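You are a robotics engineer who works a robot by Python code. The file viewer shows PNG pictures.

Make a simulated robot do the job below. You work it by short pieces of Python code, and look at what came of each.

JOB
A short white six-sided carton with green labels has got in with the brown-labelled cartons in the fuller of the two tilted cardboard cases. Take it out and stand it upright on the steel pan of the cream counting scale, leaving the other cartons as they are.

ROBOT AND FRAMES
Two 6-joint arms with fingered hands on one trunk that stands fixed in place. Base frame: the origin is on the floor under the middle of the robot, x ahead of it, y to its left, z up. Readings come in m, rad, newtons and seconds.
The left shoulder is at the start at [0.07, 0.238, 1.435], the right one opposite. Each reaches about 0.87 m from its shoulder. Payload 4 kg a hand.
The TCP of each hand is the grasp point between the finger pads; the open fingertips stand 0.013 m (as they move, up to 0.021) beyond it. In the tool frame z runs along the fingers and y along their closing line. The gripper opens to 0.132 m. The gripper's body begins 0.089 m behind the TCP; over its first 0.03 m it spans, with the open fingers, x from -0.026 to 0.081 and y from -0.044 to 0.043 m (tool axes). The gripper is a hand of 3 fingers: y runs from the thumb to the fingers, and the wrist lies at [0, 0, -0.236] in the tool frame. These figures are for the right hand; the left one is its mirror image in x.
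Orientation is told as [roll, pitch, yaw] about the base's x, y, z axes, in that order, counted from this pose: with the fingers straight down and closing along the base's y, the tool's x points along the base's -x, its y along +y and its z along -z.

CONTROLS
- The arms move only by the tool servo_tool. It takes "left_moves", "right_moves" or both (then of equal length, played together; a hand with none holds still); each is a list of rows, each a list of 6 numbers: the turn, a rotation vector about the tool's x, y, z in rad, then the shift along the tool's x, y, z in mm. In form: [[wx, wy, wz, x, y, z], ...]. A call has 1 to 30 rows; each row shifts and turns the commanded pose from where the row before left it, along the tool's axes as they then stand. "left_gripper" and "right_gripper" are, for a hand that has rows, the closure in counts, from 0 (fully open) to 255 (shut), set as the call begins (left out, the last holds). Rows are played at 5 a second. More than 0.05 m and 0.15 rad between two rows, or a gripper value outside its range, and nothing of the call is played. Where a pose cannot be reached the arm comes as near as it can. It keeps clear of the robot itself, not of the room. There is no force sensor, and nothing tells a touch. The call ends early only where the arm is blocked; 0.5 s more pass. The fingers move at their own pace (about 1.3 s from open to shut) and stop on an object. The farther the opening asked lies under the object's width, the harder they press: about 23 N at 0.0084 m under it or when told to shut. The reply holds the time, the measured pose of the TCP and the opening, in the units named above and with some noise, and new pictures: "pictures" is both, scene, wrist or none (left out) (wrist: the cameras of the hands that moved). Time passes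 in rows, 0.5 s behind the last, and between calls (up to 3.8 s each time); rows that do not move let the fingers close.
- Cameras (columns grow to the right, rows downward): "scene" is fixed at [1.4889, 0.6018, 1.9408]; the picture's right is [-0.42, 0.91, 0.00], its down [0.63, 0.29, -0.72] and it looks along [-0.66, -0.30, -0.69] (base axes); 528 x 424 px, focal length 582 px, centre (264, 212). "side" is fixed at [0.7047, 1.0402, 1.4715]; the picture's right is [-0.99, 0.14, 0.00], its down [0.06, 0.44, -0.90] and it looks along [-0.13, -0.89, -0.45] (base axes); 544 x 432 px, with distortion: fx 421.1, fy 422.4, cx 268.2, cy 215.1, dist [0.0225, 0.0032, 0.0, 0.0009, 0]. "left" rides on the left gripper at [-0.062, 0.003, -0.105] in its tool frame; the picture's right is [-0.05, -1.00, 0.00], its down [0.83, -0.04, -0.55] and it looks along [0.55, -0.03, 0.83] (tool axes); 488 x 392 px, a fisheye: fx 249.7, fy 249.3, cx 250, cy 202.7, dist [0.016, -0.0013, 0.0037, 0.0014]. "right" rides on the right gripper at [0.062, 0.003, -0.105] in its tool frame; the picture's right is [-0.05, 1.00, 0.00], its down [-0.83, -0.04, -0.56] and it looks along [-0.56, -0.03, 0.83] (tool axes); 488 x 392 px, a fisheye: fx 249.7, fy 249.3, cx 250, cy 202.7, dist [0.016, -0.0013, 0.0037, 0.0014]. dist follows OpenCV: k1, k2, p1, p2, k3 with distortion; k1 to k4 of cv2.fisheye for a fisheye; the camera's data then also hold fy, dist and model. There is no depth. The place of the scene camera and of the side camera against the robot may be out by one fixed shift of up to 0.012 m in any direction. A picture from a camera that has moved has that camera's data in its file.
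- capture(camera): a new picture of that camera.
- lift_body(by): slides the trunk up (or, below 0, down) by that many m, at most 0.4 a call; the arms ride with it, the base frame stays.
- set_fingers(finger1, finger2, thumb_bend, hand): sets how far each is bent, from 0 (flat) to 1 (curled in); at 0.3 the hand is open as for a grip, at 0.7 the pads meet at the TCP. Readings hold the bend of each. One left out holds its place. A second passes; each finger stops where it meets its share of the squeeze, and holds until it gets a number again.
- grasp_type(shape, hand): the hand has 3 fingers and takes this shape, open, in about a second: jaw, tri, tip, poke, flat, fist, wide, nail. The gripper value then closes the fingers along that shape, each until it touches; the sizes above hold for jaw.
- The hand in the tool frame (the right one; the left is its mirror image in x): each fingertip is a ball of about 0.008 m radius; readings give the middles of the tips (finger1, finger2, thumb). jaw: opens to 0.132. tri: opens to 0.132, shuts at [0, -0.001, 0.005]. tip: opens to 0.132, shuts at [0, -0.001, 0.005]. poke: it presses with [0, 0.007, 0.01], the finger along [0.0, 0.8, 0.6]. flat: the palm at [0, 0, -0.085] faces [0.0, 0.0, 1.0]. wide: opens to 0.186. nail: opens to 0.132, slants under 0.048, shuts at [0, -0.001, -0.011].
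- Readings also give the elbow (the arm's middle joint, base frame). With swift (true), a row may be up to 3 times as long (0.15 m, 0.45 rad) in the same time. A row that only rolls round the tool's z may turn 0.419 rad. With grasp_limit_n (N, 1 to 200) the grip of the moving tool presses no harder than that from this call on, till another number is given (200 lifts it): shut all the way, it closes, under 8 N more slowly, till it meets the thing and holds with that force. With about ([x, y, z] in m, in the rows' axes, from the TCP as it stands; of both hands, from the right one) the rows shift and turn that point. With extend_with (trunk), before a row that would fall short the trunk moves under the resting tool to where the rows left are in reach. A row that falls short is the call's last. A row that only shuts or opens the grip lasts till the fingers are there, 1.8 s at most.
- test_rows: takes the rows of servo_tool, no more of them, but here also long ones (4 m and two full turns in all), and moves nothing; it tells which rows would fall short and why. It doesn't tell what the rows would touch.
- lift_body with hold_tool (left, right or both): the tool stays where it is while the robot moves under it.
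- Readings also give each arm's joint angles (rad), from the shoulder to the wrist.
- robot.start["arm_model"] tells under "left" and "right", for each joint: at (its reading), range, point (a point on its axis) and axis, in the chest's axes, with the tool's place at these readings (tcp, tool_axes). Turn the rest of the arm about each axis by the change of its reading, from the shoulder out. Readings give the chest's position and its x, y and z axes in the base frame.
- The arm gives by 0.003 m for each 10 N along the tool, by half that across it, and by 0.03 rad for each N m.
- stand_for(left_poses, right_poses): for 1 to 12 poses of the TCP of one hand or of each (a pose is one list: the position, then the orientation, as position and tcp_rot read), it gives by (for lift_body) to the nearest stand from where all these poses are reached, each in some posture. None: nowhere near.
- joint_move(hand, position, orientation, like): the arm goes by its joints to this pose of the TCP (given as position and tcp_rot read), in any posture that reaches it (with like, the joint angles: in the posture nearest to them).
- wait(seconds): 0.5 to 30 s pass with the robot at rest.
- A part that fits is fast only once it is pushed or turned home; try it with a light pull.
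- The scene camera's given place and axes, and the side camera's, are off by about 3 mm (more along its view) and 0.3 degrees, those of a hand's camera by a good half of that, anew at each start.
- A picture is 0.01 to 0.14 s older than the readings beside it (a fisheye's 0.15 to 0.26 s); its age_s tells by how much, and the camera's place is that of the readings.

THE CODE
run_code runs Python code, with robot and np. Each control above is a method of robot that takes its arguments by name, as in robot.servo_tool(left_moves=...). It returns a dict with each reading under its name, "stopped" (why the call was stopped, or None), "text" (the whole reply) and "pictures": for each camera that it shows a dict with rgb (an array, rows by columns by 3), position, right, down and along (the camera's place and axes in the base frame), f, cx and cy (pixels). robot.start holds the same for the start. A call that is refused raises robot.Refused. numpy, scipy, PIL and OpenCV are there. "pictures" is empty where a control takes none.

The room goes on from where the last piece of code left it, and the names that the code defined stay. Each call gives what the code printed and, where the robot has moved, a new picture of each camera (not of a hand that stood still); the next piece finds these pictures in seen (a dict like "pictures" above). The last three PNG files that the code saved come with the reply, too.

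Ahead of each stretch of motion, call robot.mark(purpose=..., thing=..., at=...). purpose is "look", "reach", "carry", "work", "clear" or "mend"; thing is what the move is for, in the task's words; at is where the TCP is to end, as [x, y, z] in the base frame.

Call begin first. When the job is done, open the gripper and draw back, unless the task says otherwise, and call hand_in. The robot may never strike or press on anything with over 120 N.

Request:
begin()

```text
The code runs in /workdir/runs/start0.
t: 0.0
left_position: [0.3928, 0.4624, 1.3696]
left_tcp_rot: [-0.005, 0.002, 0.0]
left_gripper_width: 0.1319
left_shape: jaw
left_bend: [0.3, 0.3, 0.3]
left_fingertips: [[-0.0122, 0.0738, 0.0048], [0.0118, 0.074, 0.0051], [0.0003, -0.0749, 0.0045]]
left_joint angles: [0.145, 2.084, 0.0, 1.869, -1.04, 1.566, -1.312]
left_elbow: [0.0734, 0.5183, 1.5964]
right_position: [0.6575, -0.2366, 1.1605]
right_tcp_rot: [-0.003, 0.001, 0.001]
right_gripper_width: 0.1321
right_shape: jaw
right_bend: [0.3, 0.3, 0.3]
right_fingertips: [[0.0127, 0.0741, 0.0048], [-0.0124, 0.074, 0.0042], [-0.0001, -0.0749, 0.0048]]
right_joint angles: [1.004, 0.0, 0.0, 1.018, 0.0, -2.018, -1.571]
right_elbow: [0.3569, -0.2395, 1.2908]
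trunk travel left (down, up): [-0.881, 0.059]
chest position: [0.0031, 0.0008, 1.4345]
chest axes: [[1.0, 0.0, -0.0027], [0.0, 1.0, -0.001], [0.0027, 0.001, 1.0]]
at 0 s; pictures: scene, right, left, side
```

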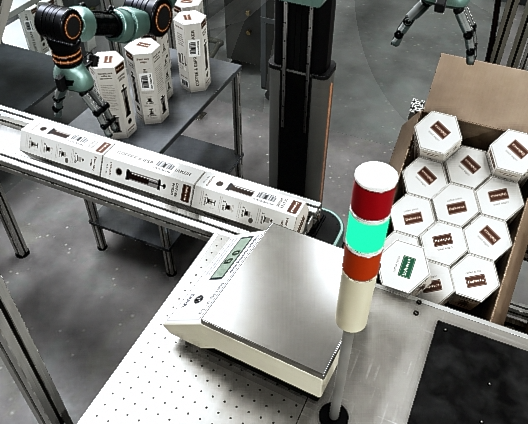

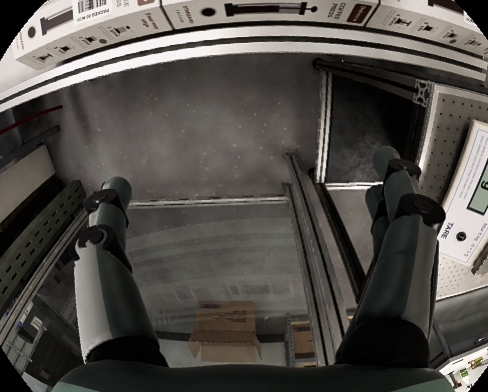

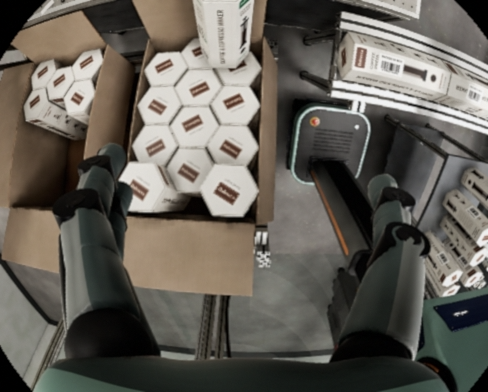

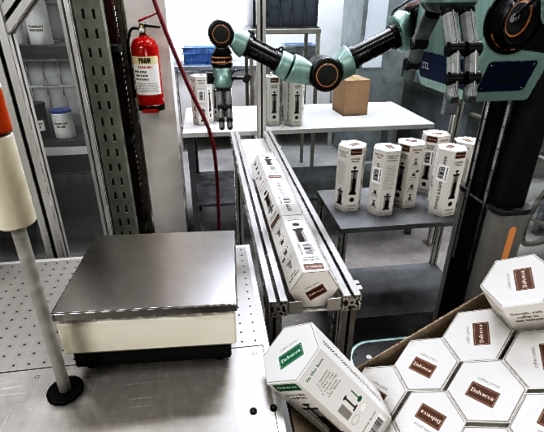

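```python
from PIL import Image
import cv2, os
print(os.getcwd())
print(robot.start.keys())
P0 = robot.start['pictures']
for k,v in P0.items():
    print(k, {kk:(vv if kk!='rgb' else vv.shape) for kk,vv in v.items()})
def up(img, name, box=None, s=3):
    im = Image.fromarray(img)
    if box: im = im.crop(box)
    im = im.resize((im.width*s, im.height*s), Image.BICUBIC)
    im.save(name)
up(P0['scene']['rgb'],'scene.png',s=3)
up(P0['side']['rgb'],'side.png',s=3)
up(P0['left']['rgb'],'left.png',s=3)
print(robot.start['arm_model'])
```

```text
/workdir/runs/start0
dict_keys(['stopped', 'text', 't', 'left_position', 'left_tcp_rot', 'left_gripper_width', 'left_shape', 'left_bend', 'left_fingertips', 'left_joint angles', 'left_elbow', 'right_position', 'right_tcp_rot', 'right_gripper_width', 'right_shape', 'right_bend', 'right_fingertips', 'right_joint angles', 'right_elbow', 'trunk travel left (down, up)', 'chest position', 'chest axes', 'pictures', 'arm_model'])
scene {'position': array([1.4889, 0.6018, 1.9408]), 'right': array([-0.4176,  0.9086,  0.    ]), 'down': array([ 0.6284,  0.2888, -0.7223]), 'along': array([-0.6563, -0.3016, -0.6916]), 'f': 582.5, 'cx': 264.0, 'cy': 212.0, 'age_s': 0.029, 'rgb': (424, 528, 3)}
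right {'position': array([ 0.5976, -0.2335,  1.2652]), 'right': array([ 5.340e-02,  9.985e-01, -1.000e-04]), 'down': array([ 0.8317, -0.0445,  0.5535]), 'along': array([ 0.5527, -0.0297, -0.8329]), 'f': 249.7, 'cx': 250.0, 'cy': 202.7, 'fy': 249.3, 'dist': array([ 0.016 , -0.0013,  0.0037,  0.0014]), 'model': 'fisheye', 'age_s': 0.165, 'rgb': (392, 488, 3)}
left {'position': array([0.4544, 0.4662, 1.4757]), 'right': array([ 5.130e-02, -9.987e-01, -1.000e-04]), 'down': array([-0.8303, -0.0427,  0.5556]), 'along': array([-0.5549, -0.0284, -0.8315]), 'f': 249.7, 'cx': 250.0, 'cy': 202.7, 'fy': 249.3, 'dist': array([ 0.016 , -0.0013,  0.0037,  0.0014]), 'model': 'fisheye', 'age_s': 0.195, 'rgb': (392, 488, 3)}
side {'position': array([0.7047, 1.0402, 1.4715]), 'right': array([-0.9899,  0.1421,  0.    ]), 'down': array([ 0.0633,  0.4411, -0.8952]), 'along': array([-0.1272, -0.8861, -0.4456]), 'f': 421.1, 'cx': 268.2, 'cy': 215.1, 'fy': 422.4, 'dist': array([0.0225, 0.0032, 0.    , 0.0009, 0.    ]), 'model': 'radial', 'age_s': 0.039, 'rgb': (432, 544, 3)}
{'left': {'at': [0.14539, 2.08305, 0.0, 1.86907, -1.04022, 1.56556, -1.31196], 'range': [[-1.15192, 2.96706], [-0.40143, 2.56563], [0.0, 0.0], [0.03491, 2.51327], [-2.86234, 2.86234], [-2.00713, 2.00713], [-3.00197, 3.00197]], 'point': [[0.0661, 0.1664, 0.0008], [0.0661, 0.2362, 0.0009], [0.0592, 0.32, 0.0476], [0.0725, 0.5154, 0.161], [0.1767, 0.5145, 0.176], [0.3841, 0.4595, 0.1756], [0.3843, 0.4596, 0.1206]], 'axis': [[0.0, -1.0, -0.001], [0.9891, -0.0001, 0.1476], [0.0, 0.0, 0.0], [0.1286, 0.4911, -0.8616], [-0.9666, 0.2562, 0.0017], [0.2562, 0.9666, 0.0019], [-0.0039, -0.0009, 1.0]], 'slides': [False, False, False, False, False, False, False], 'tcp': [0.385, 0.4597, -0.0607], 'tool_axes': [[-1.0, 0.0003, -0.0039], [0.0003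, 1.0, 0.0009], [0.0039, 0.0009, -1.0]]}, 'right': {'at': [1.00339, 0.0, 0.0, 1.01683, 0.0, -2.01847, -1.5708], 'range': [[-1.15192, 2.96706], [-0.40143, 2.56563], [0.0, 0.0], [0.03491, 2.51327], [-2.86234, 2.86234], [-2.00713, 2.00713], [-3.00197, 3.00197]], 'point': [[0.0661, -0.1693, 0.0004], [0.0661, -0.2391, 0.0004], [0.1473, -0.2391, -0.0511], [0.3529, -0.239, -0.1459], [0.4568, -0.239, -0.1287], [0.6497, -0.2391, -0.035], [0.65, -0.2391, -0.09]], 'axis': [[0.0, -1.0, -0.001], [-0.5352, 0.0009, -0.8447], [0.0, 0.0, 0.0], [0.0, -1.0, -0.001], [0.8995, -0.0005, 0.4369], [0.0, -1.0, -0.001], [0.0045, 0.001, -1.0]], 'slides': [False, False, False, False, False, False, False], 'tcp': [0.6508, -0.2389, -0.2713], 'tool_axes': [[-1.0, 0.0001, -0.0045], [0.0001, 1.0, 0.001], [0.0045, 0.001, -1.0]]}}
at 0 s; pictures: scene.png, side.png, left.png
```

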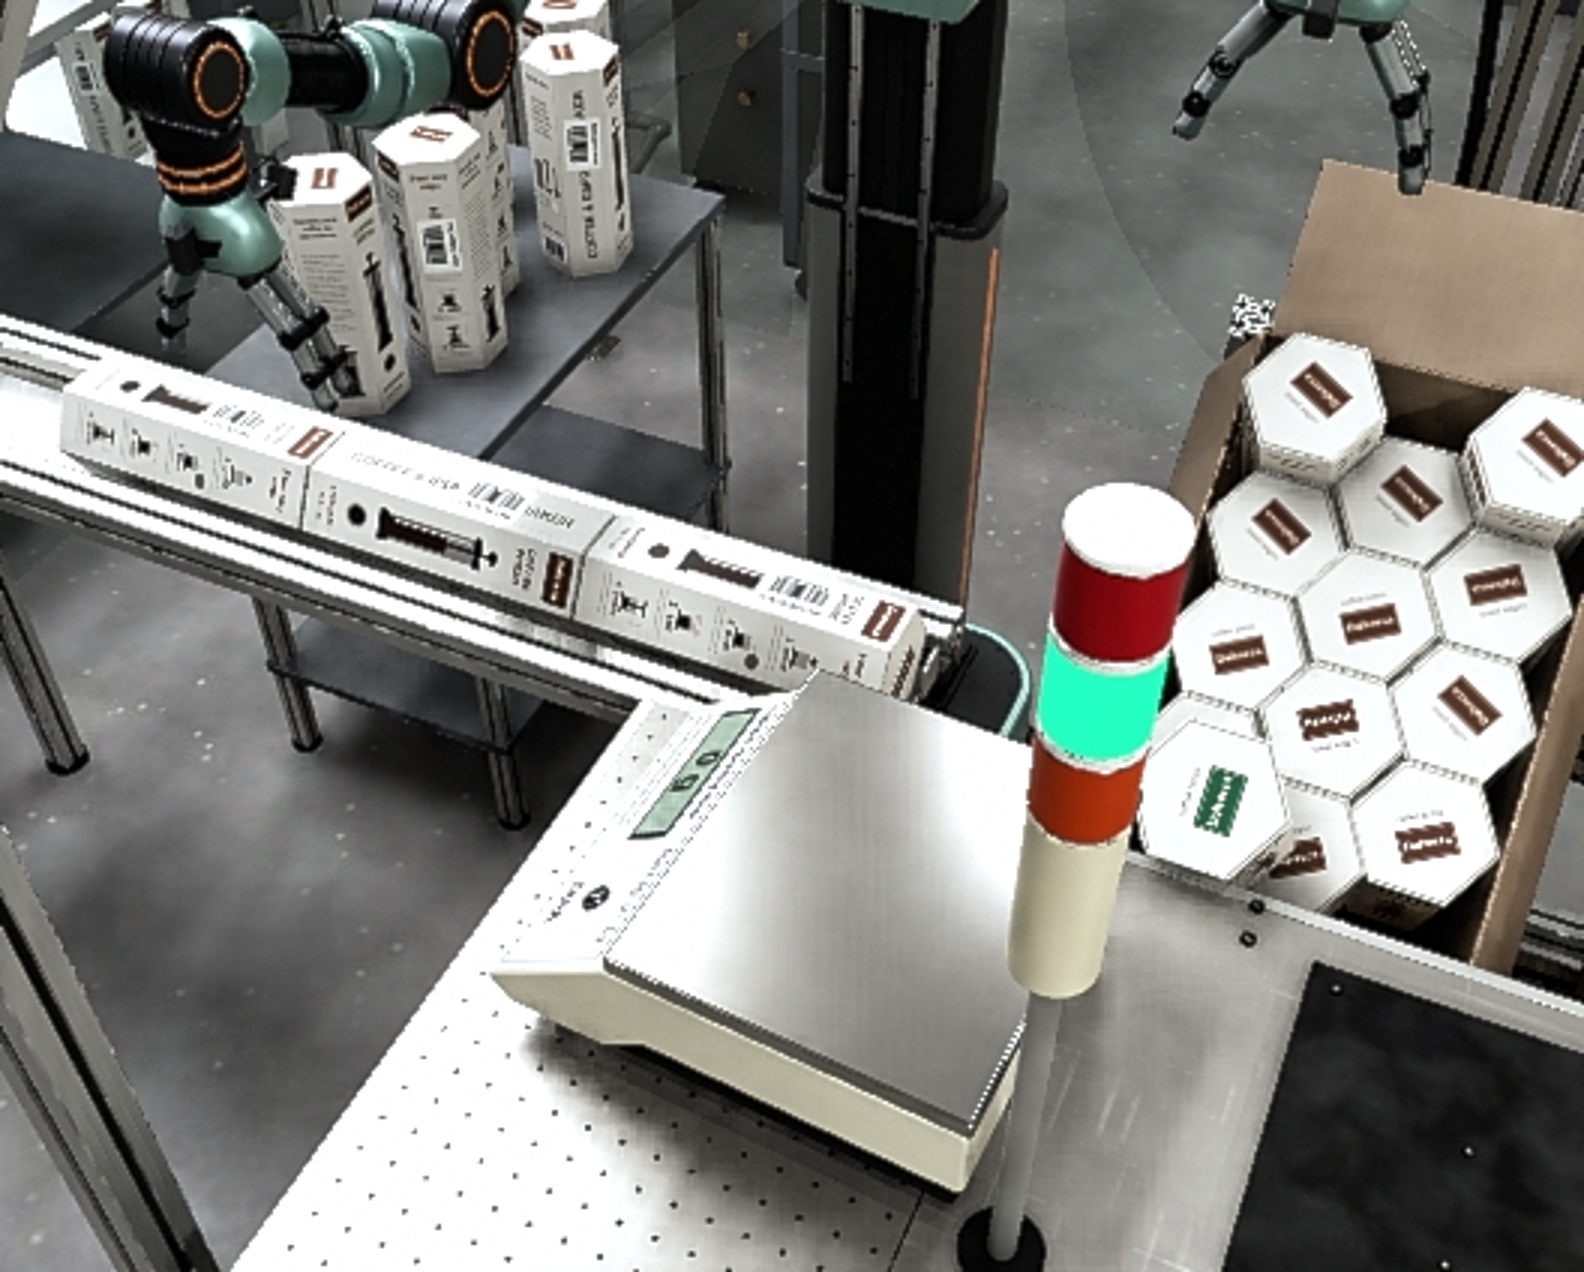

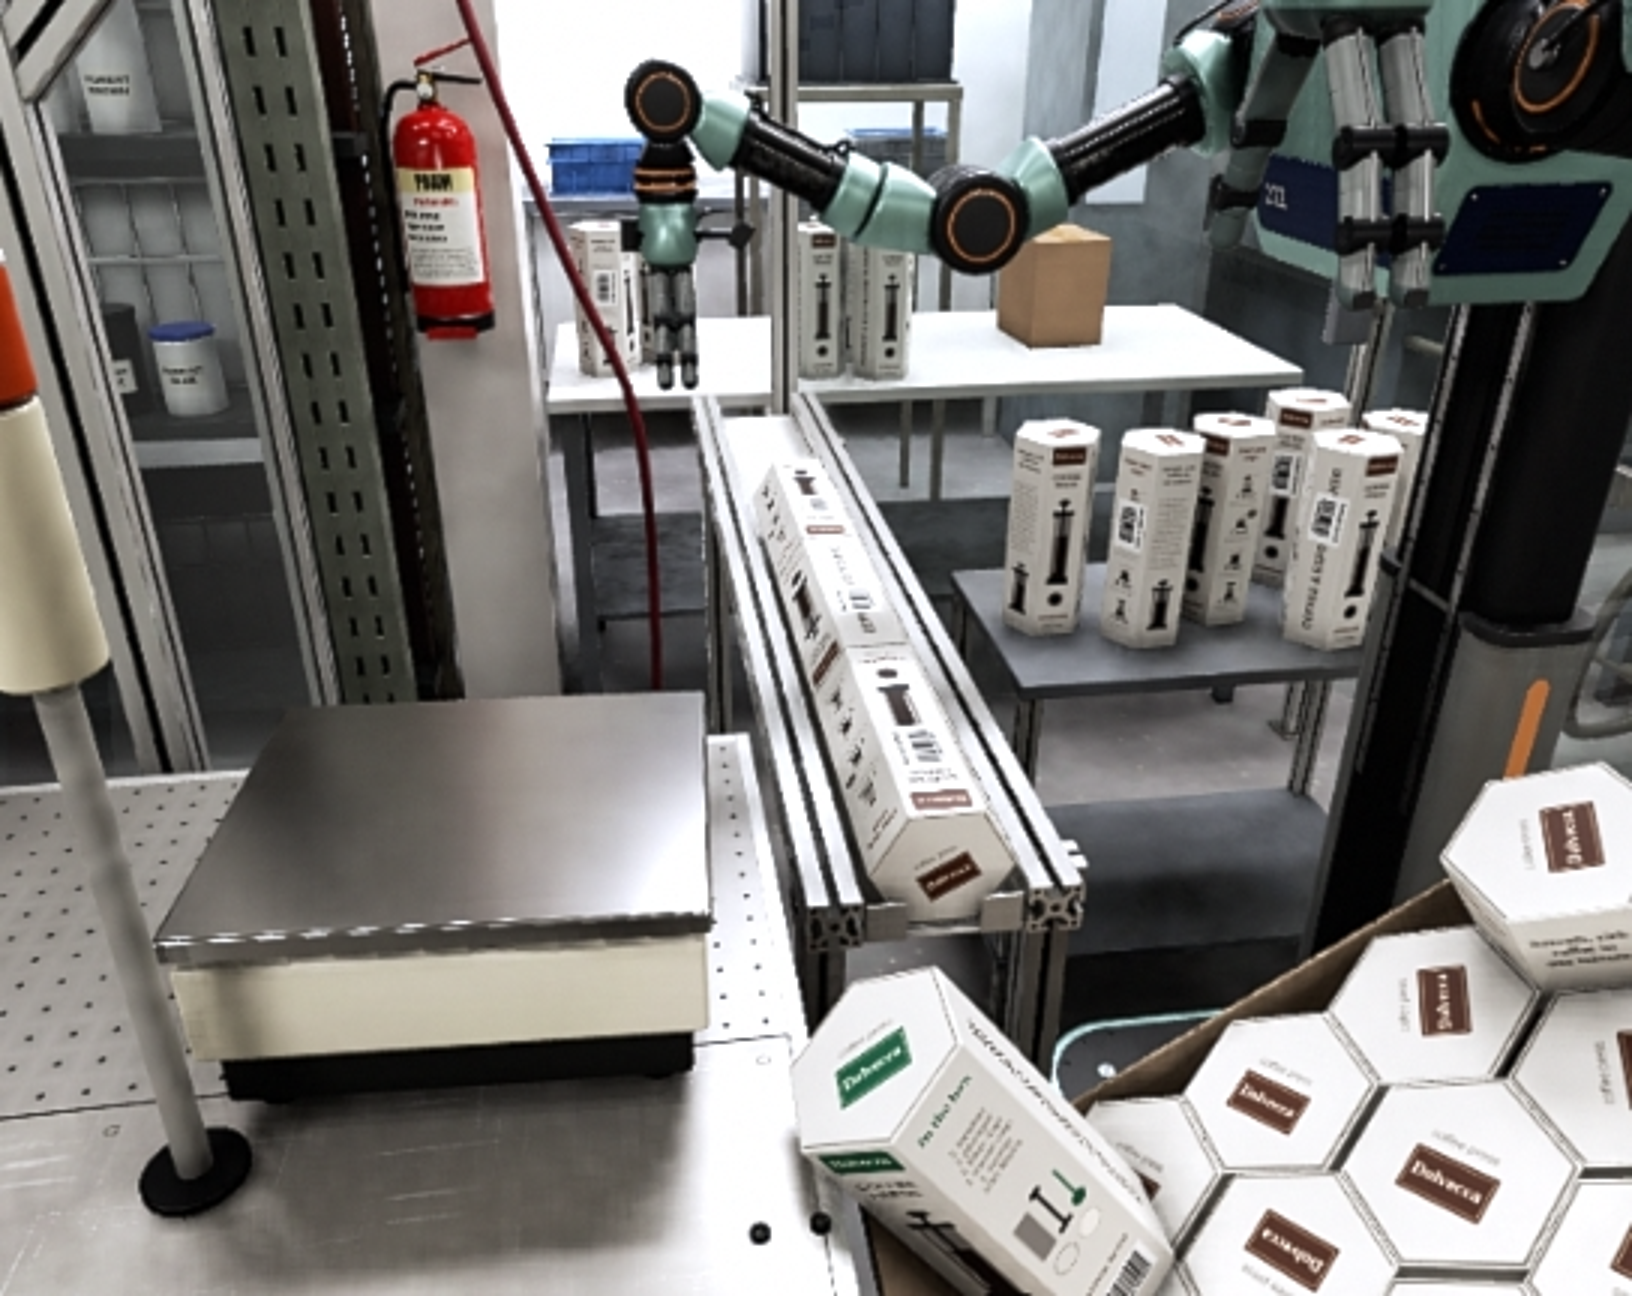

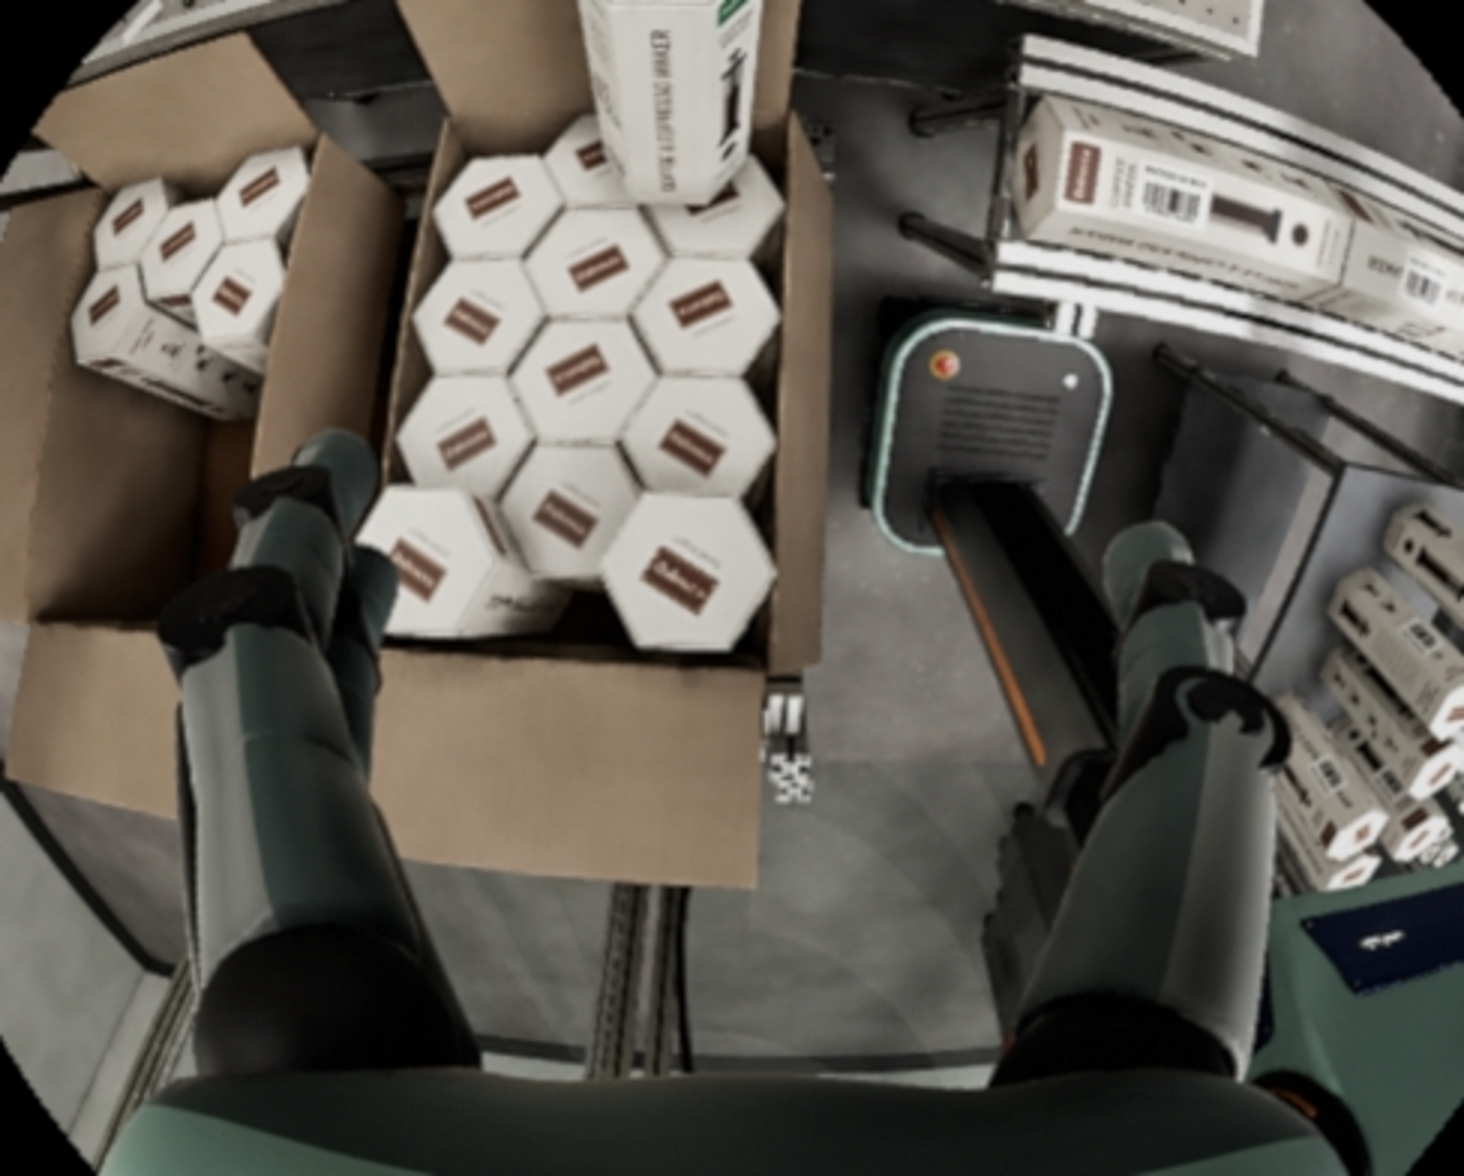

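```python
def cap(c):
    r = robot.capture(camera=c)
    return r['pictures'][c]
def avg(c,n=6):
    ps=[cap(c) for _ in range(n)]
    p=dict(ps[-1]); p['rgb']=np.mean([q['rgb'].astype(float) for q in ps],0).round().astype(np.uint8)
    return p
A={c:avg(c) for c in ['scene','side','left']}
from PIL import ImageDraw
def zoom(p,name,box,s=8,pts=None,lines=None,grid=True):
    img=p['rgb'] if isinstance(p,dict) else p
    im=Image.fromarray(img).crop(box)
    im=im.resize((im.width*s,im.height*s),Image.BICUBIC)
    d=ImageDraw.Draw(im)
    T=lambda u,v:((u-box[0]+0.5)*s,(v-box[1]+0.5)*s)
    if grid:
        for u in range((box[0]//10+1)*10,box[2],10):
            x,_=T(u,0); d.line([(x,0),(x,8)],fill=(255,0,0)); d.text((x+2,8),str(u),fill=(255,0,0))
        for v in range((box[1]//10+1)*10,box[3],10):
            _,y=T(0,v); d.line([(0,y),(8,y)],fill=(255,0,0)); d.text((10,y-4),str(v),fill=(255,0,0))
    if pts is not None:
        for i,(u,v) in enumerate(pts):
            x,y=T(u,v); d.ellipse([x-3,y-3,x+3,y+3],outline=(255,0,255)); d.text((x+4,y+2),str(i),fill=(255,0,255))
    if lines is not None:
        for a,b in lines:
            d.line([T(*a),T(*b)],fill=(255,0,0))
    im.save(name)
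zoom(A['scene'],'a.png',(360,210,480,320),10)
zoom(A['side'],'b.png',(250,305,410,432),8)
zoom(A['left'],'c.png',(160,0,290,100),10)
```

```text
at 0 s; pictures: a.png, b.png, c.png
```

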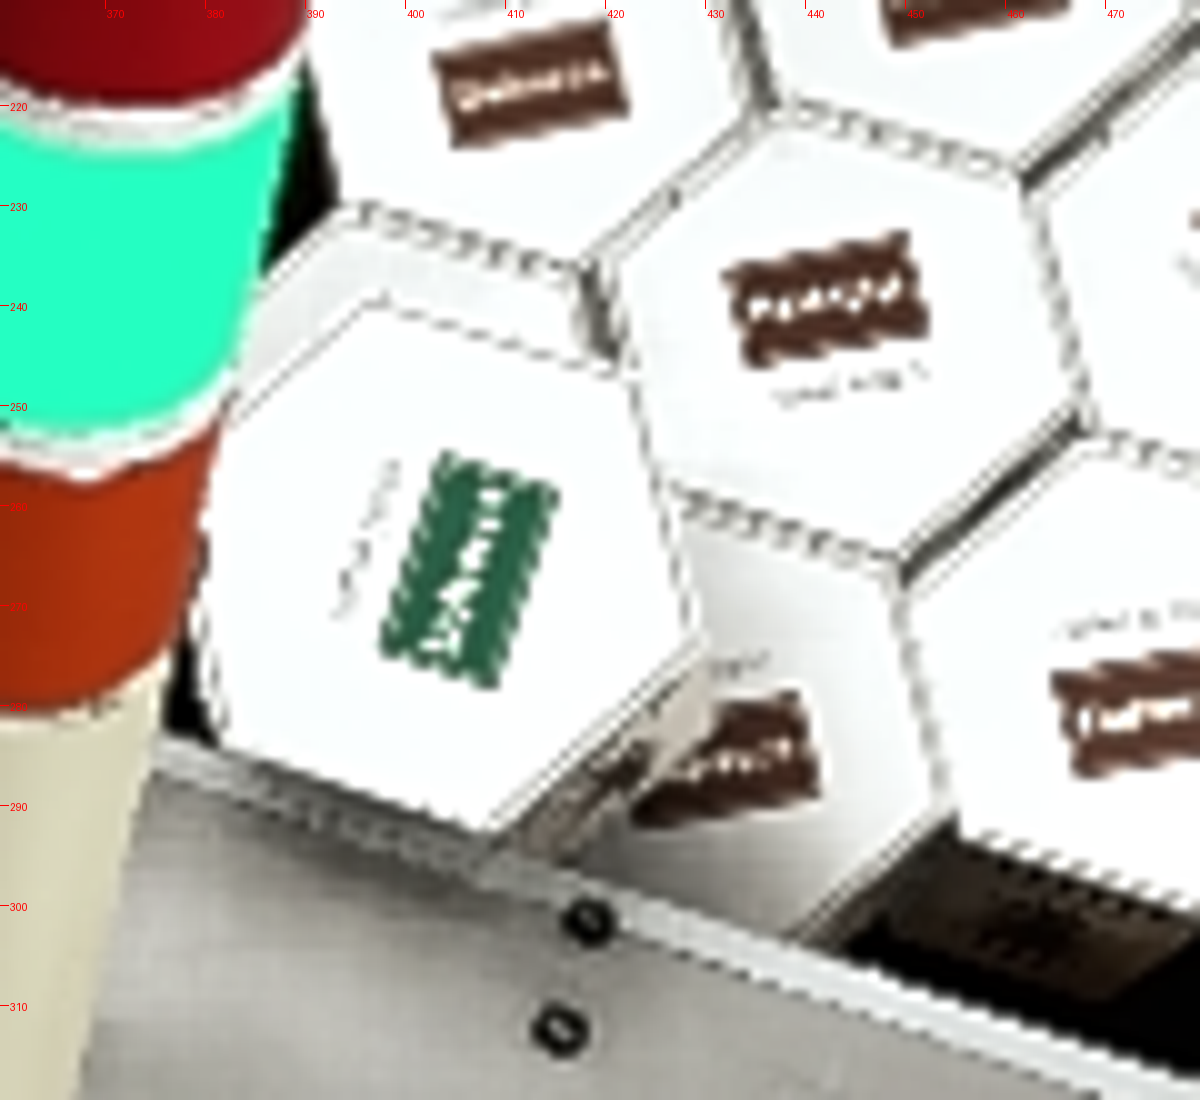

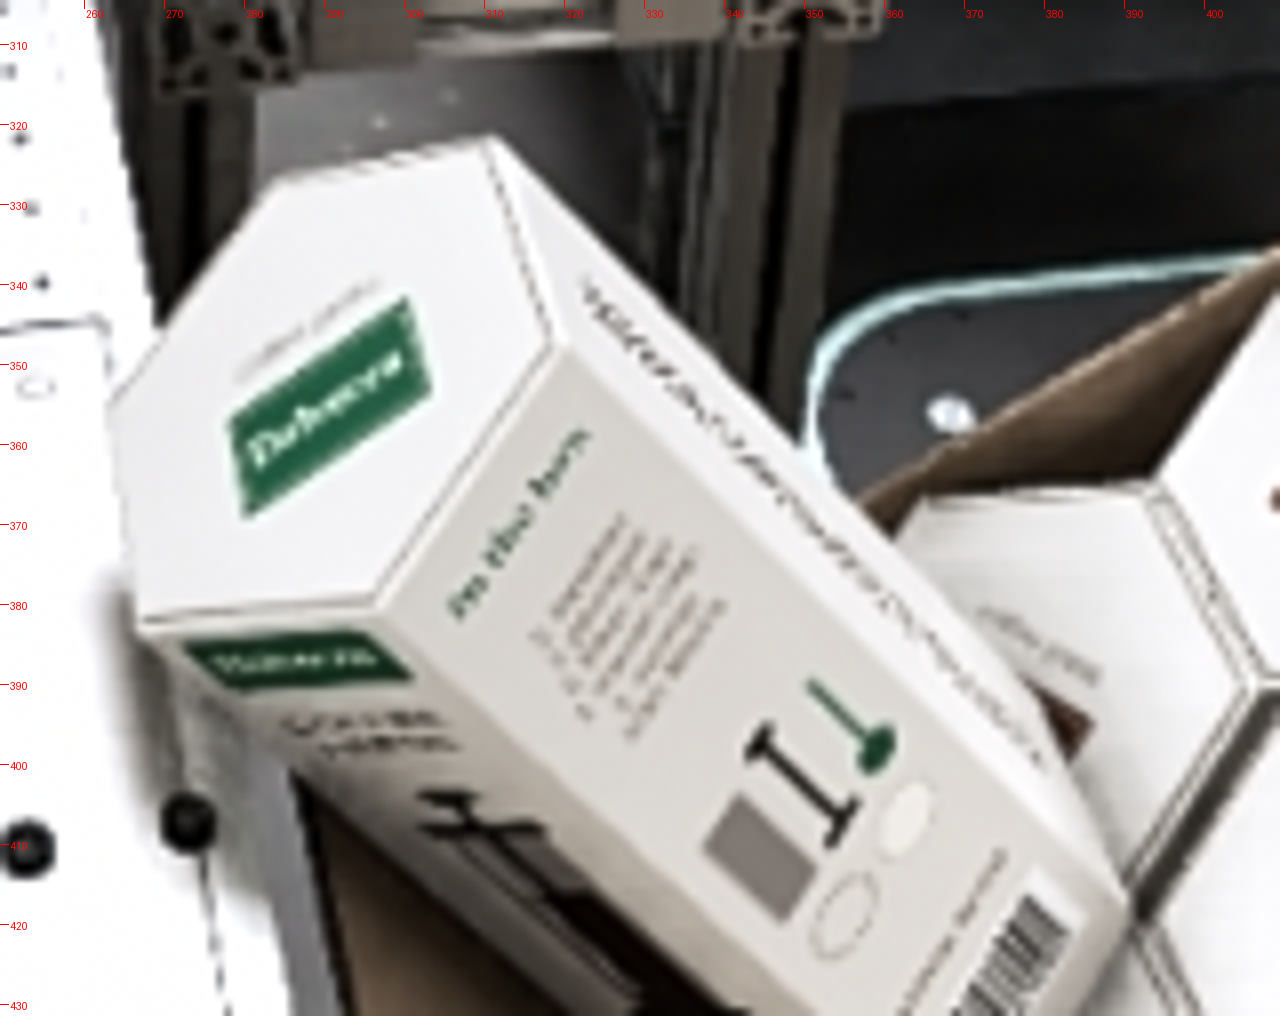

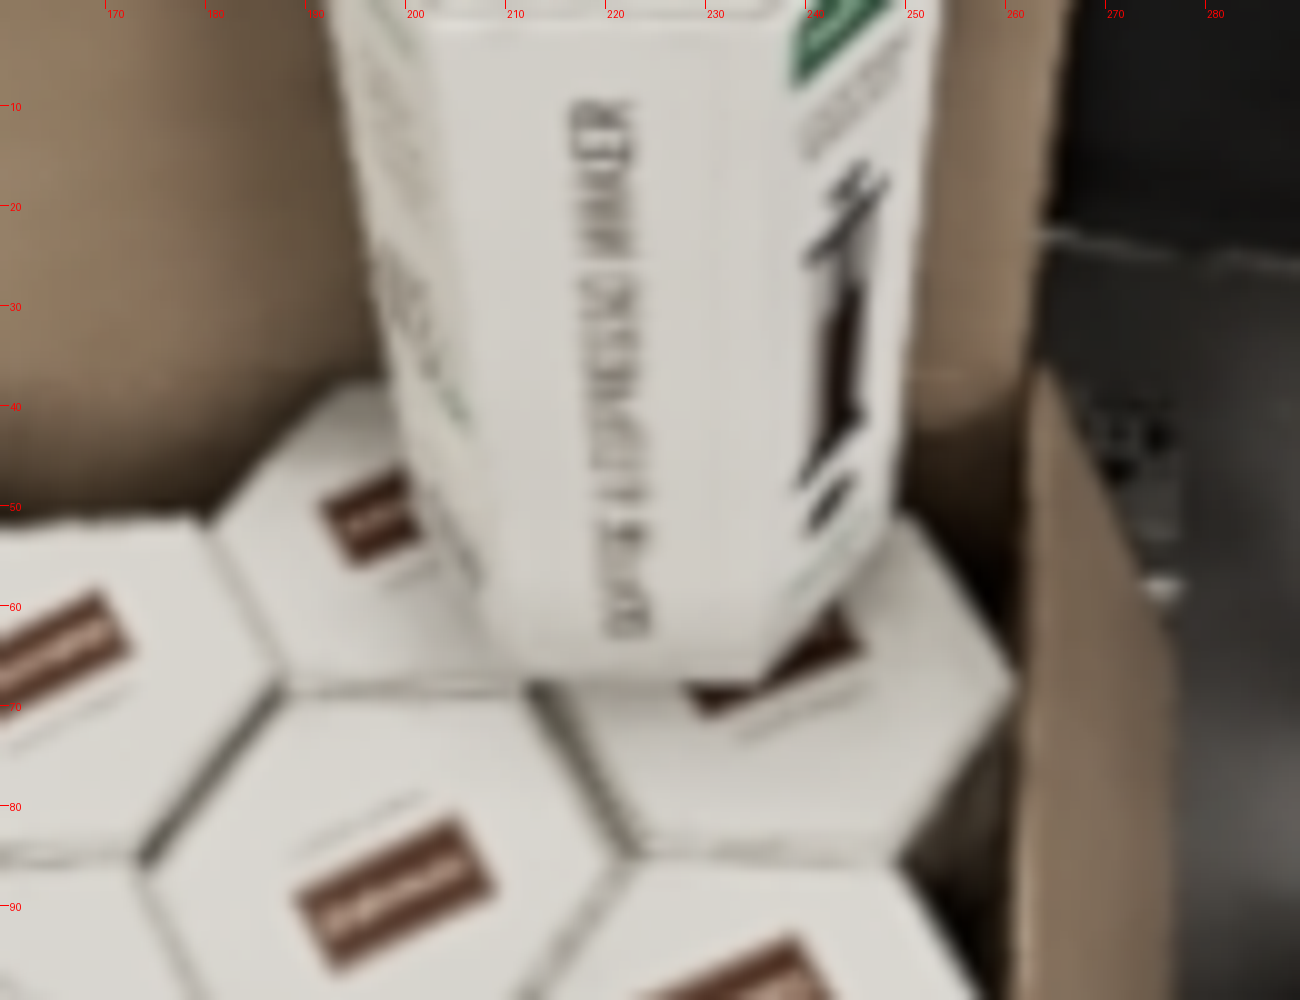

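```python
from scipy.spatial.transform import Rotation as Rot
from scipy.optimize import least_squares
def camR(p): return np.array([p['right'],p['down'],p['along']])
def proj(p,X):
    X=np.atleast_2d(X).astype(float)
    c=(X-p['position'])@camR(p).T
    fx=p['f']; fy=p.get('fy',fx); m=p.get('model')
    if m=='fisheye':
        r=np.hypot(c[:,0],c[:,1]); th=np.arctan2(r,c[:,2]); k=p['dist']
        td=th*(1+k[0]*th**2+k[1]*th**4+k[2]*th**6+k[3]*th**8)
        x=c[:,0]/np.maximum(r,1e-9)*td; y=c[:,1]/np.maximum(r,1e-9)*td
    else:
        x=c[:,0]/c[:,2]; y=c[:,1]/c[:,2]
        if m=='radial':
            k1,k2,p1,p2,k3=p['dist']; r2=x*x+y*y; g=1+k1*r2+k2*r2**2+k3*r2**3
            x,y=x*g+2*p1*x*y+p2*(r2+2*x*x), y*g+p1*(r2+2*y*y)+2*p2*x*y
    return np.c_[fx*x+p['cx'],fy*y+p['cy']]
def ray(p,uv):
    fx=p['f']; fy=p.get('fy',fx); m=p.get('model')
    K=np.array([[fx,0,p['cx']],[0,fy,p['cy']],[0,0,1.]])
    a=np.array([[uv]],float)
    if m=='fisheye': x,y=cv2.fisheye.undistortPoints(a,K,np.array(p['dist'],float))[0,0]
    elif m=='radial': x,y=cv2.undistortPoints(a,K,np.array(p['dist'],float))[0,0]
    else: x,y=(uv[0]-p['cx'])/fx,(uv[1]-p['cy'])/fy
    d=camR(p).T@np.array([x,y,1]); return d/np.linalg.norm(d)
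def tri(obs):
    M=np.zeros((3,3)); b=np.zeros(3)
    for p,uv in obs:
        d=ray(p,uv); Q=np.eye(3)-np.outer(d,d); M+=Q; b+=Q@p['position']
    X=np.linalg.solve(M,b)
    return X,[np.round(proj(p,X)[0]-uv,1) for p,uv in obs]
def onz(p,uv,z):
    d=ray(p,uv); return p['position']+d*(z-p['position'][2])/d[2]
np.set_printoptions(precision=4,suppress=True)
S,D,L=A['scene'],A['side'],A['left']
# corners: 0: (-x,-y) 1: (-x,+y) 2:(+y) 3:(+x,+y) 4:(+x,-y) 5:(-y)
sc={0:(397.3,239.2),1:(422.5,247.3),2:(430,274.3),3:(408.2,293.0),4:(381.7,284.0)}
sd={0:(311.0,321.4),1:(319.8,347.2),2:(296.8,380.2),3:(266.8,383.2),4:(263.0,355.1),5:(283.9,327.2)}
for i in sc: print(i,tri([(S,sc[i]),(D,sd[i])]))
print(tri([(S,sc[0]),(D,sd[0]),(L,(237,1.5))]))
print(tri([(S,sc[1]),(D,sd[1]),(L,(201.5,2))]))
print(tri([(D,(391.4,418.9)),(L,(209.5,67.5))]))
zoom(S,'a.png',(150,210,370,410),6)
zoom(D,'b.png',(30,215,290,415),5)
```

```text
0 (array([0.5527, 0.4989, 0.9974]), [array([0.2, 1.3]), array([ 0.9, -1.4])])
1 (array([0.5519, 0.556 , 0.9951]), [array([0.3, 1.5]), array([ 1.1, -1.8])])
2 (array([0.5946, 0.5884, 0.9659]), [array([0.4, 1.4]), array([ 1.1, -1.8])])
3 (array([0.6359, 0.5571, 0.9318]), [array([0.4, 1.4]), array([ 1.1, -1.8])])
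4 (array([0.6345, 0.4968, 0.9312]), [array([0.3, 1.1]), array([ 0.8, -1.3])])
(array([0.5534, 0.4969, 0.9969]), [array([-0.8,  1.3]), array([ 0.2, -2. ]), array([-1.6,  0.9])])
(array([0.5535, 0.5567, 0.9967]), [array([0.6, 1.6]), array([ 0.3, -2.2]), array([0. , 0.6])])
(array([0.4188, 0.5668, 0.8188]), [array([-0.5, -0.1]), array([-0.1,  0.3])])
at 0 s; pictures: a.png, b.png
```

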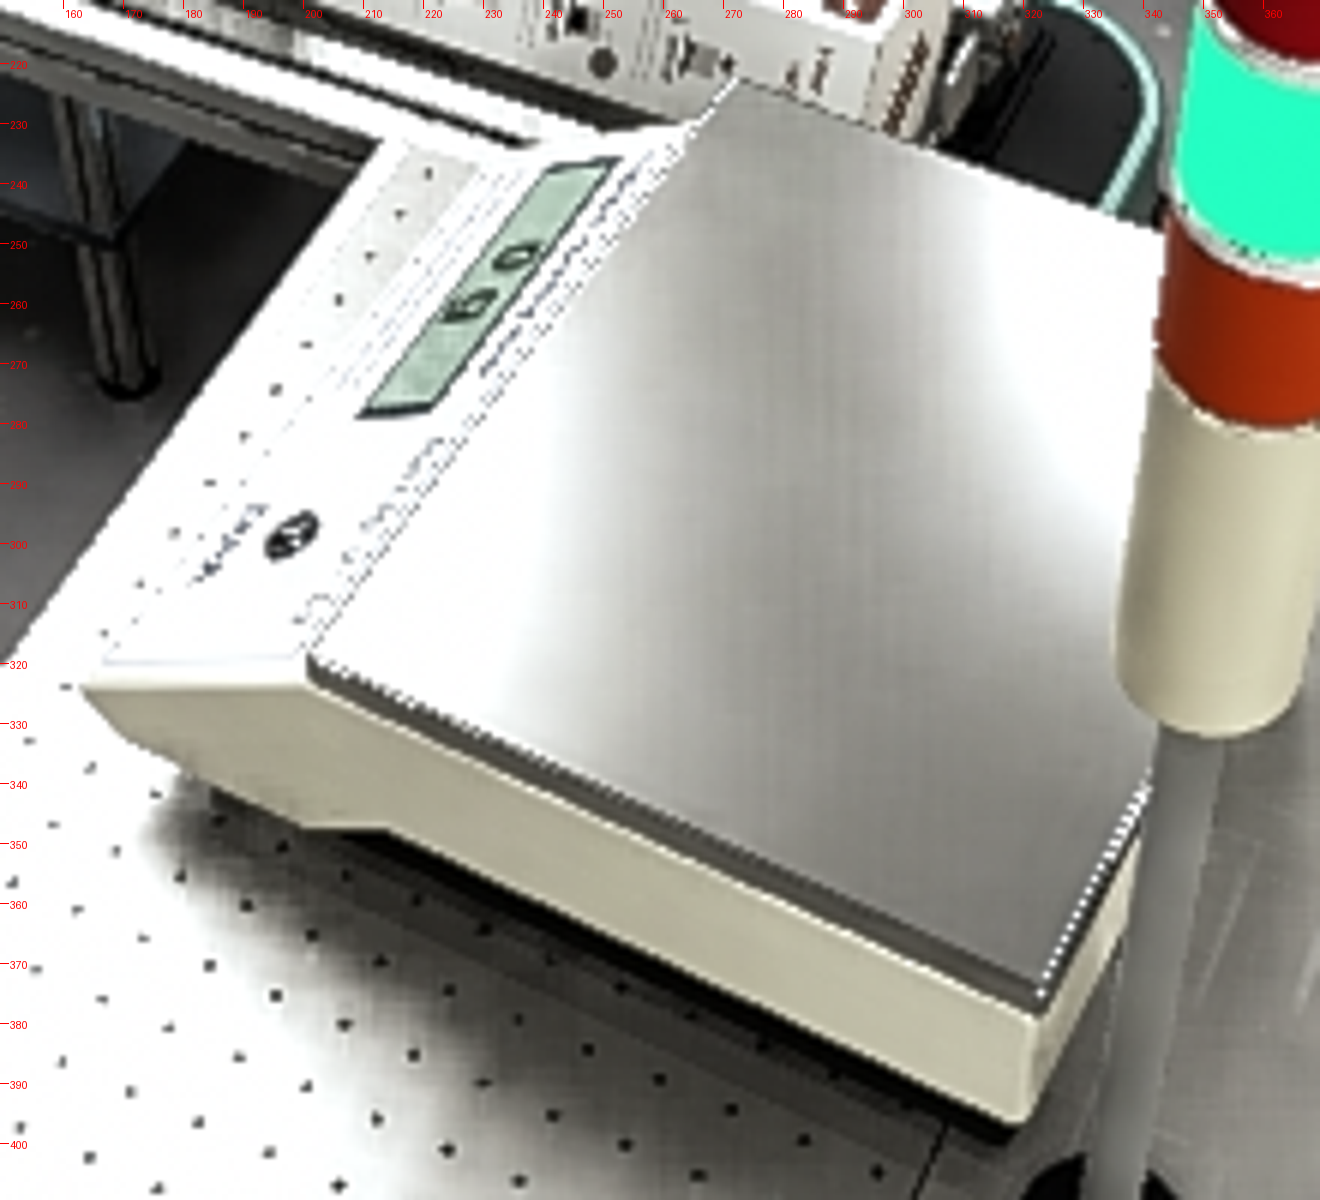

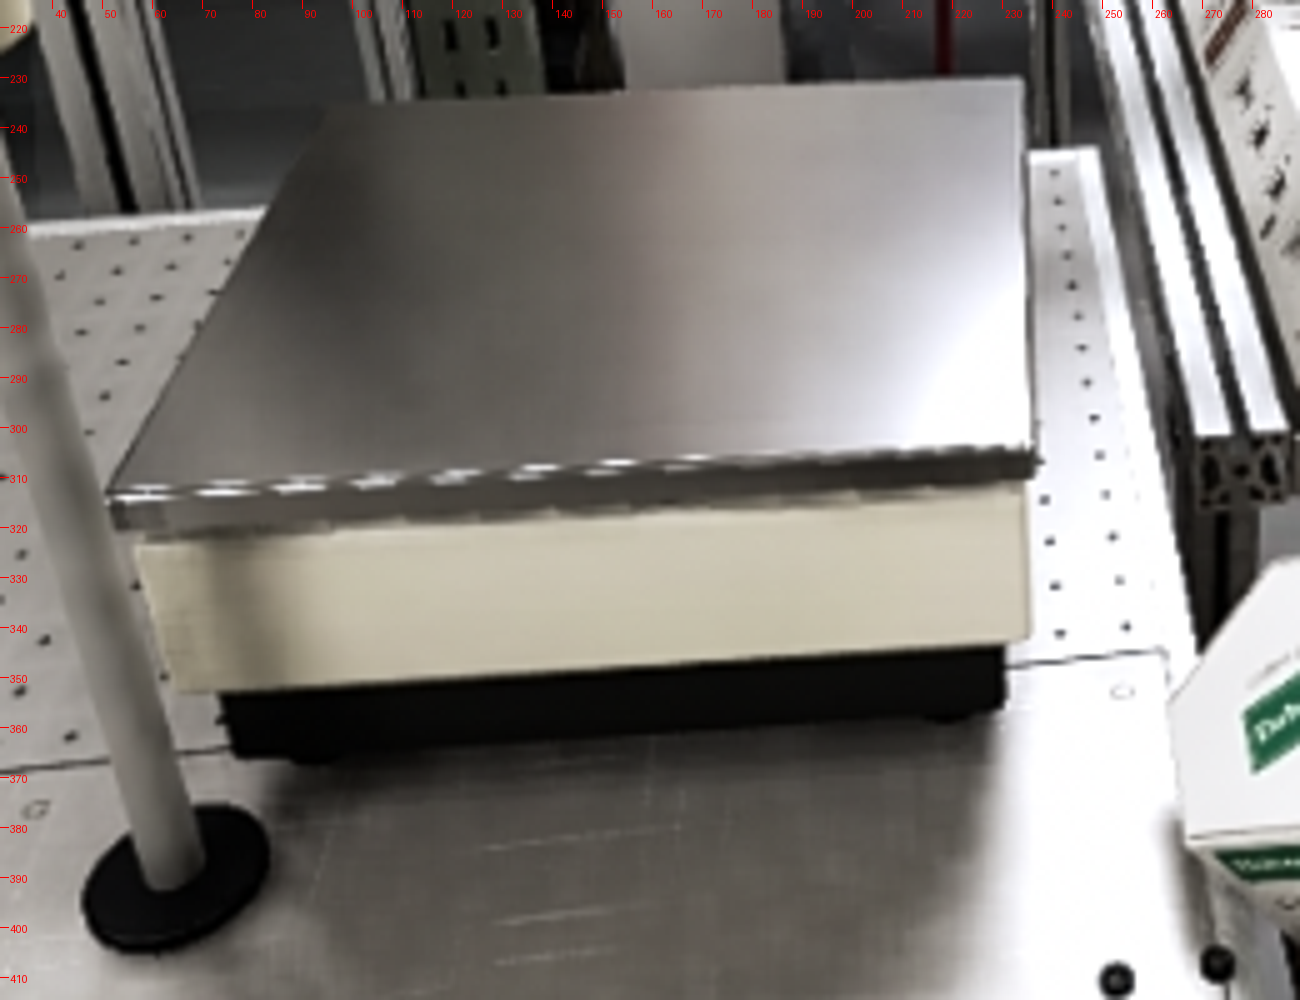

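```python
for n,a,b in [('pan--',(272.5,222.5),(233.9,229.9)),('pan+-',(200.5,318.2),(95.5,235.1)),('pan++',(322.8,375.3),(50.7,313.1)),
  ('bolt1',(418.3,301.7),(272.9,407.4)),('bolt2',(415.5,312.5),(252.6,410.75)),('towerfoot',(333.5,416),(64.5,388.5)),('towerlow',(351.5,322),(14,222))]:
    print(n,tri([(S,a),(D,b)]))
R0=np.diag([-1.,1,-1])
def toolR(rpy): return Rot.from_euler('xyz',rpy).as_matrix()@R0
st=robot.start
def tips(r,h): return np.array(r[h+'_position'])+np.array(r[h+'_fingertips'])@toolR(r[h+'_tcp_rot']).T
T=np.r_[tips(st,'left'),tips(st,'right')]
print(T); print(proj(S,T)); print(proj(D,T))
zoom(S,'a.png',(380,0,490,75),10,pts=proj(S,T))
zoom(S,'b.png',(40,80,130,145),12,pts=proj(S,T))
zoom(D,'c.png',(390,40,500,115),10,pts=proj(D,T))
```

```text
pan-- (array([0.6629, 0.2428, 1.043 ]), [array([0.1, 1.3]), array([ 0.7, -1.1])])
pan+- (array([0.9505, 0.2244, 1.0429]), [array([0.3, 1.5]), array([ 0.9, -1.1])])
pan++ (array([0.965 , 0.4732, 1.0417]), [array([0.3, 0.8]), array([ 0.7, -0.8])])
bolt1 (array([0.6297, 0.5827, 0.907 ]), [array([0.5, 1.6]), array([ 1.2, -2.1])])
bolt2 (array([0.6619, 0.5845, 0.9077]), [array([0.6, 1.7]), array([ 1.3, -2.3])])
towerfoot (array([0.9616, 0.5032, 0.9126]), [array([0.5, 1.2]), array([ 1. , -1.3])])
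towerlow (array([0.9638, 0.5052, 1.2163]), [array([0.1, 0.1]), array([ 0.1, -0.1])])
[[ 0.405   0.5362  1.3644]
 [ 0.381   0.5364  1.3642]
 [ 0.3925  0.3875  1.3655]
 [ 0.6447 -0.1625  1.1555]
 [ 0.6698 -0.1626  1.1561]
 [ 0.6577 -0.3115  1.1559]]
[[466.6301  65.7028]
 [469.0114  60.1827]
 [393.6598  46.7654]
 [113.979  131.2765]
 [107.3631 137.0541]
 [ 57.8265 118.3795]]
[[447.4735  98.9641]
 [465.5124  98.5409]
 [405.92    79.2924]
 [229.4987 127.5437]
 [220.7356 127.6577]
 [222.5815 115.4548]]
at 0 s; pictures: a.png, b.png, c.png
```

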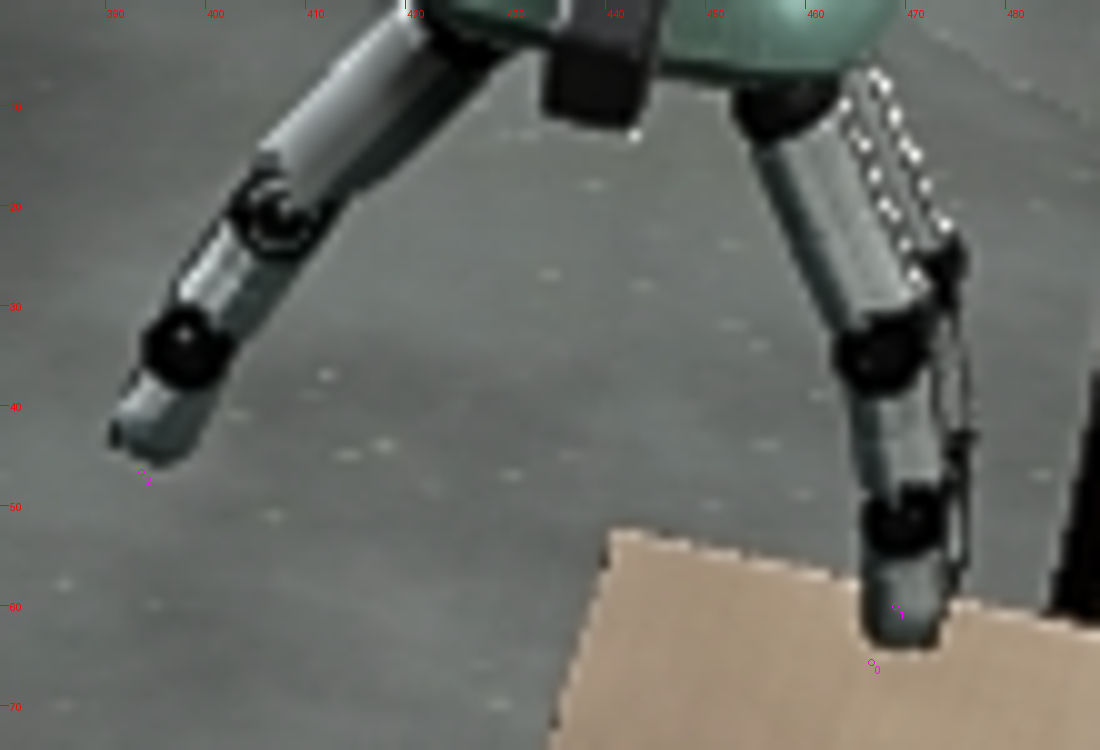

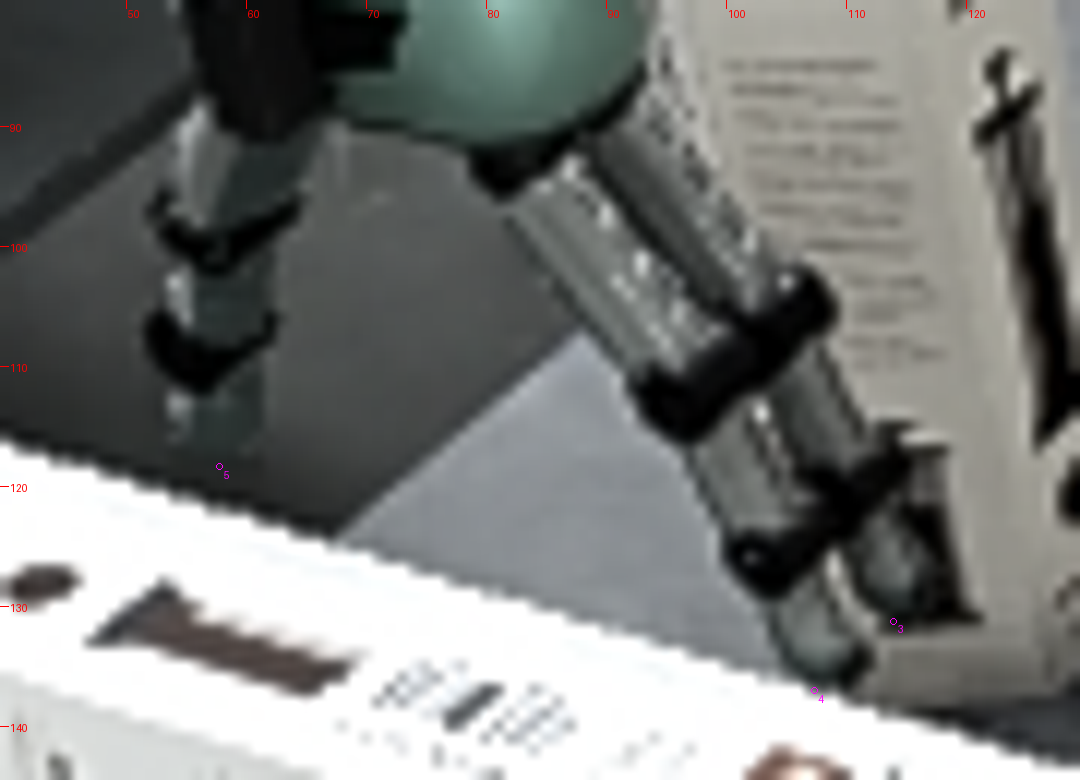

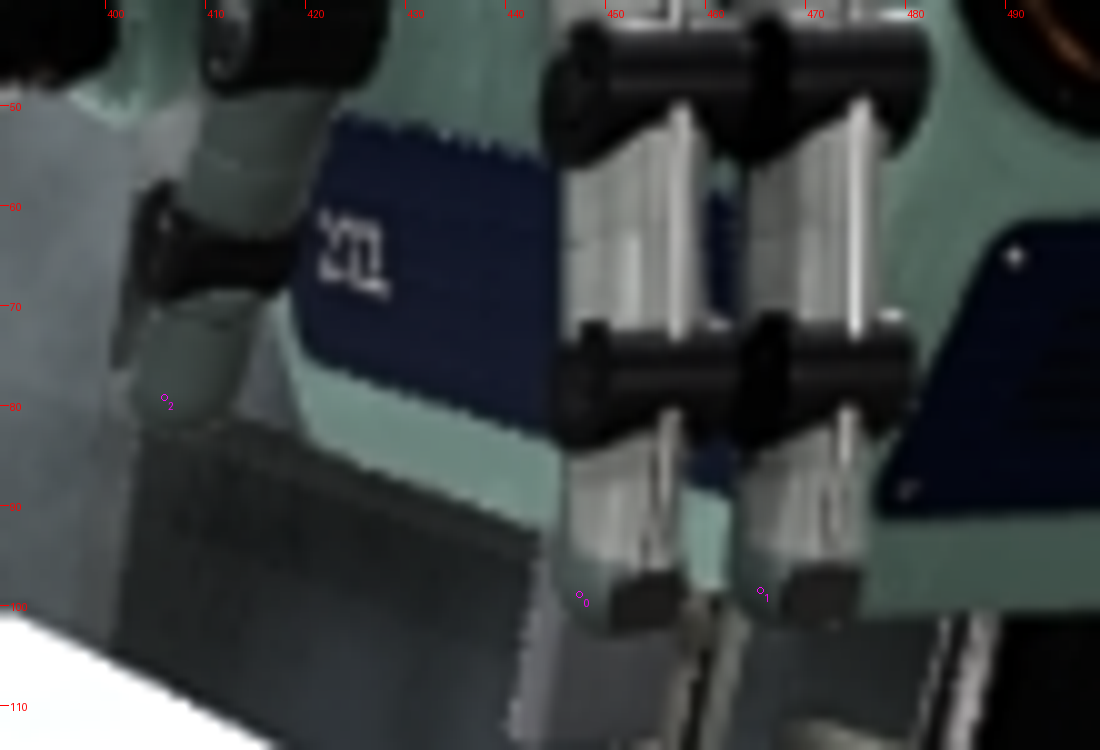

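```python
zoom(D,'a.png',(195,85,255,140),14,pts=proj(D,T))
zoom(D,'b.png',(380,240,544,432),6)
zoom(L,'c.png',(115,30,285,230),6)
```

```text
at 0 s; pictures: a.png, b.png, c.png
```

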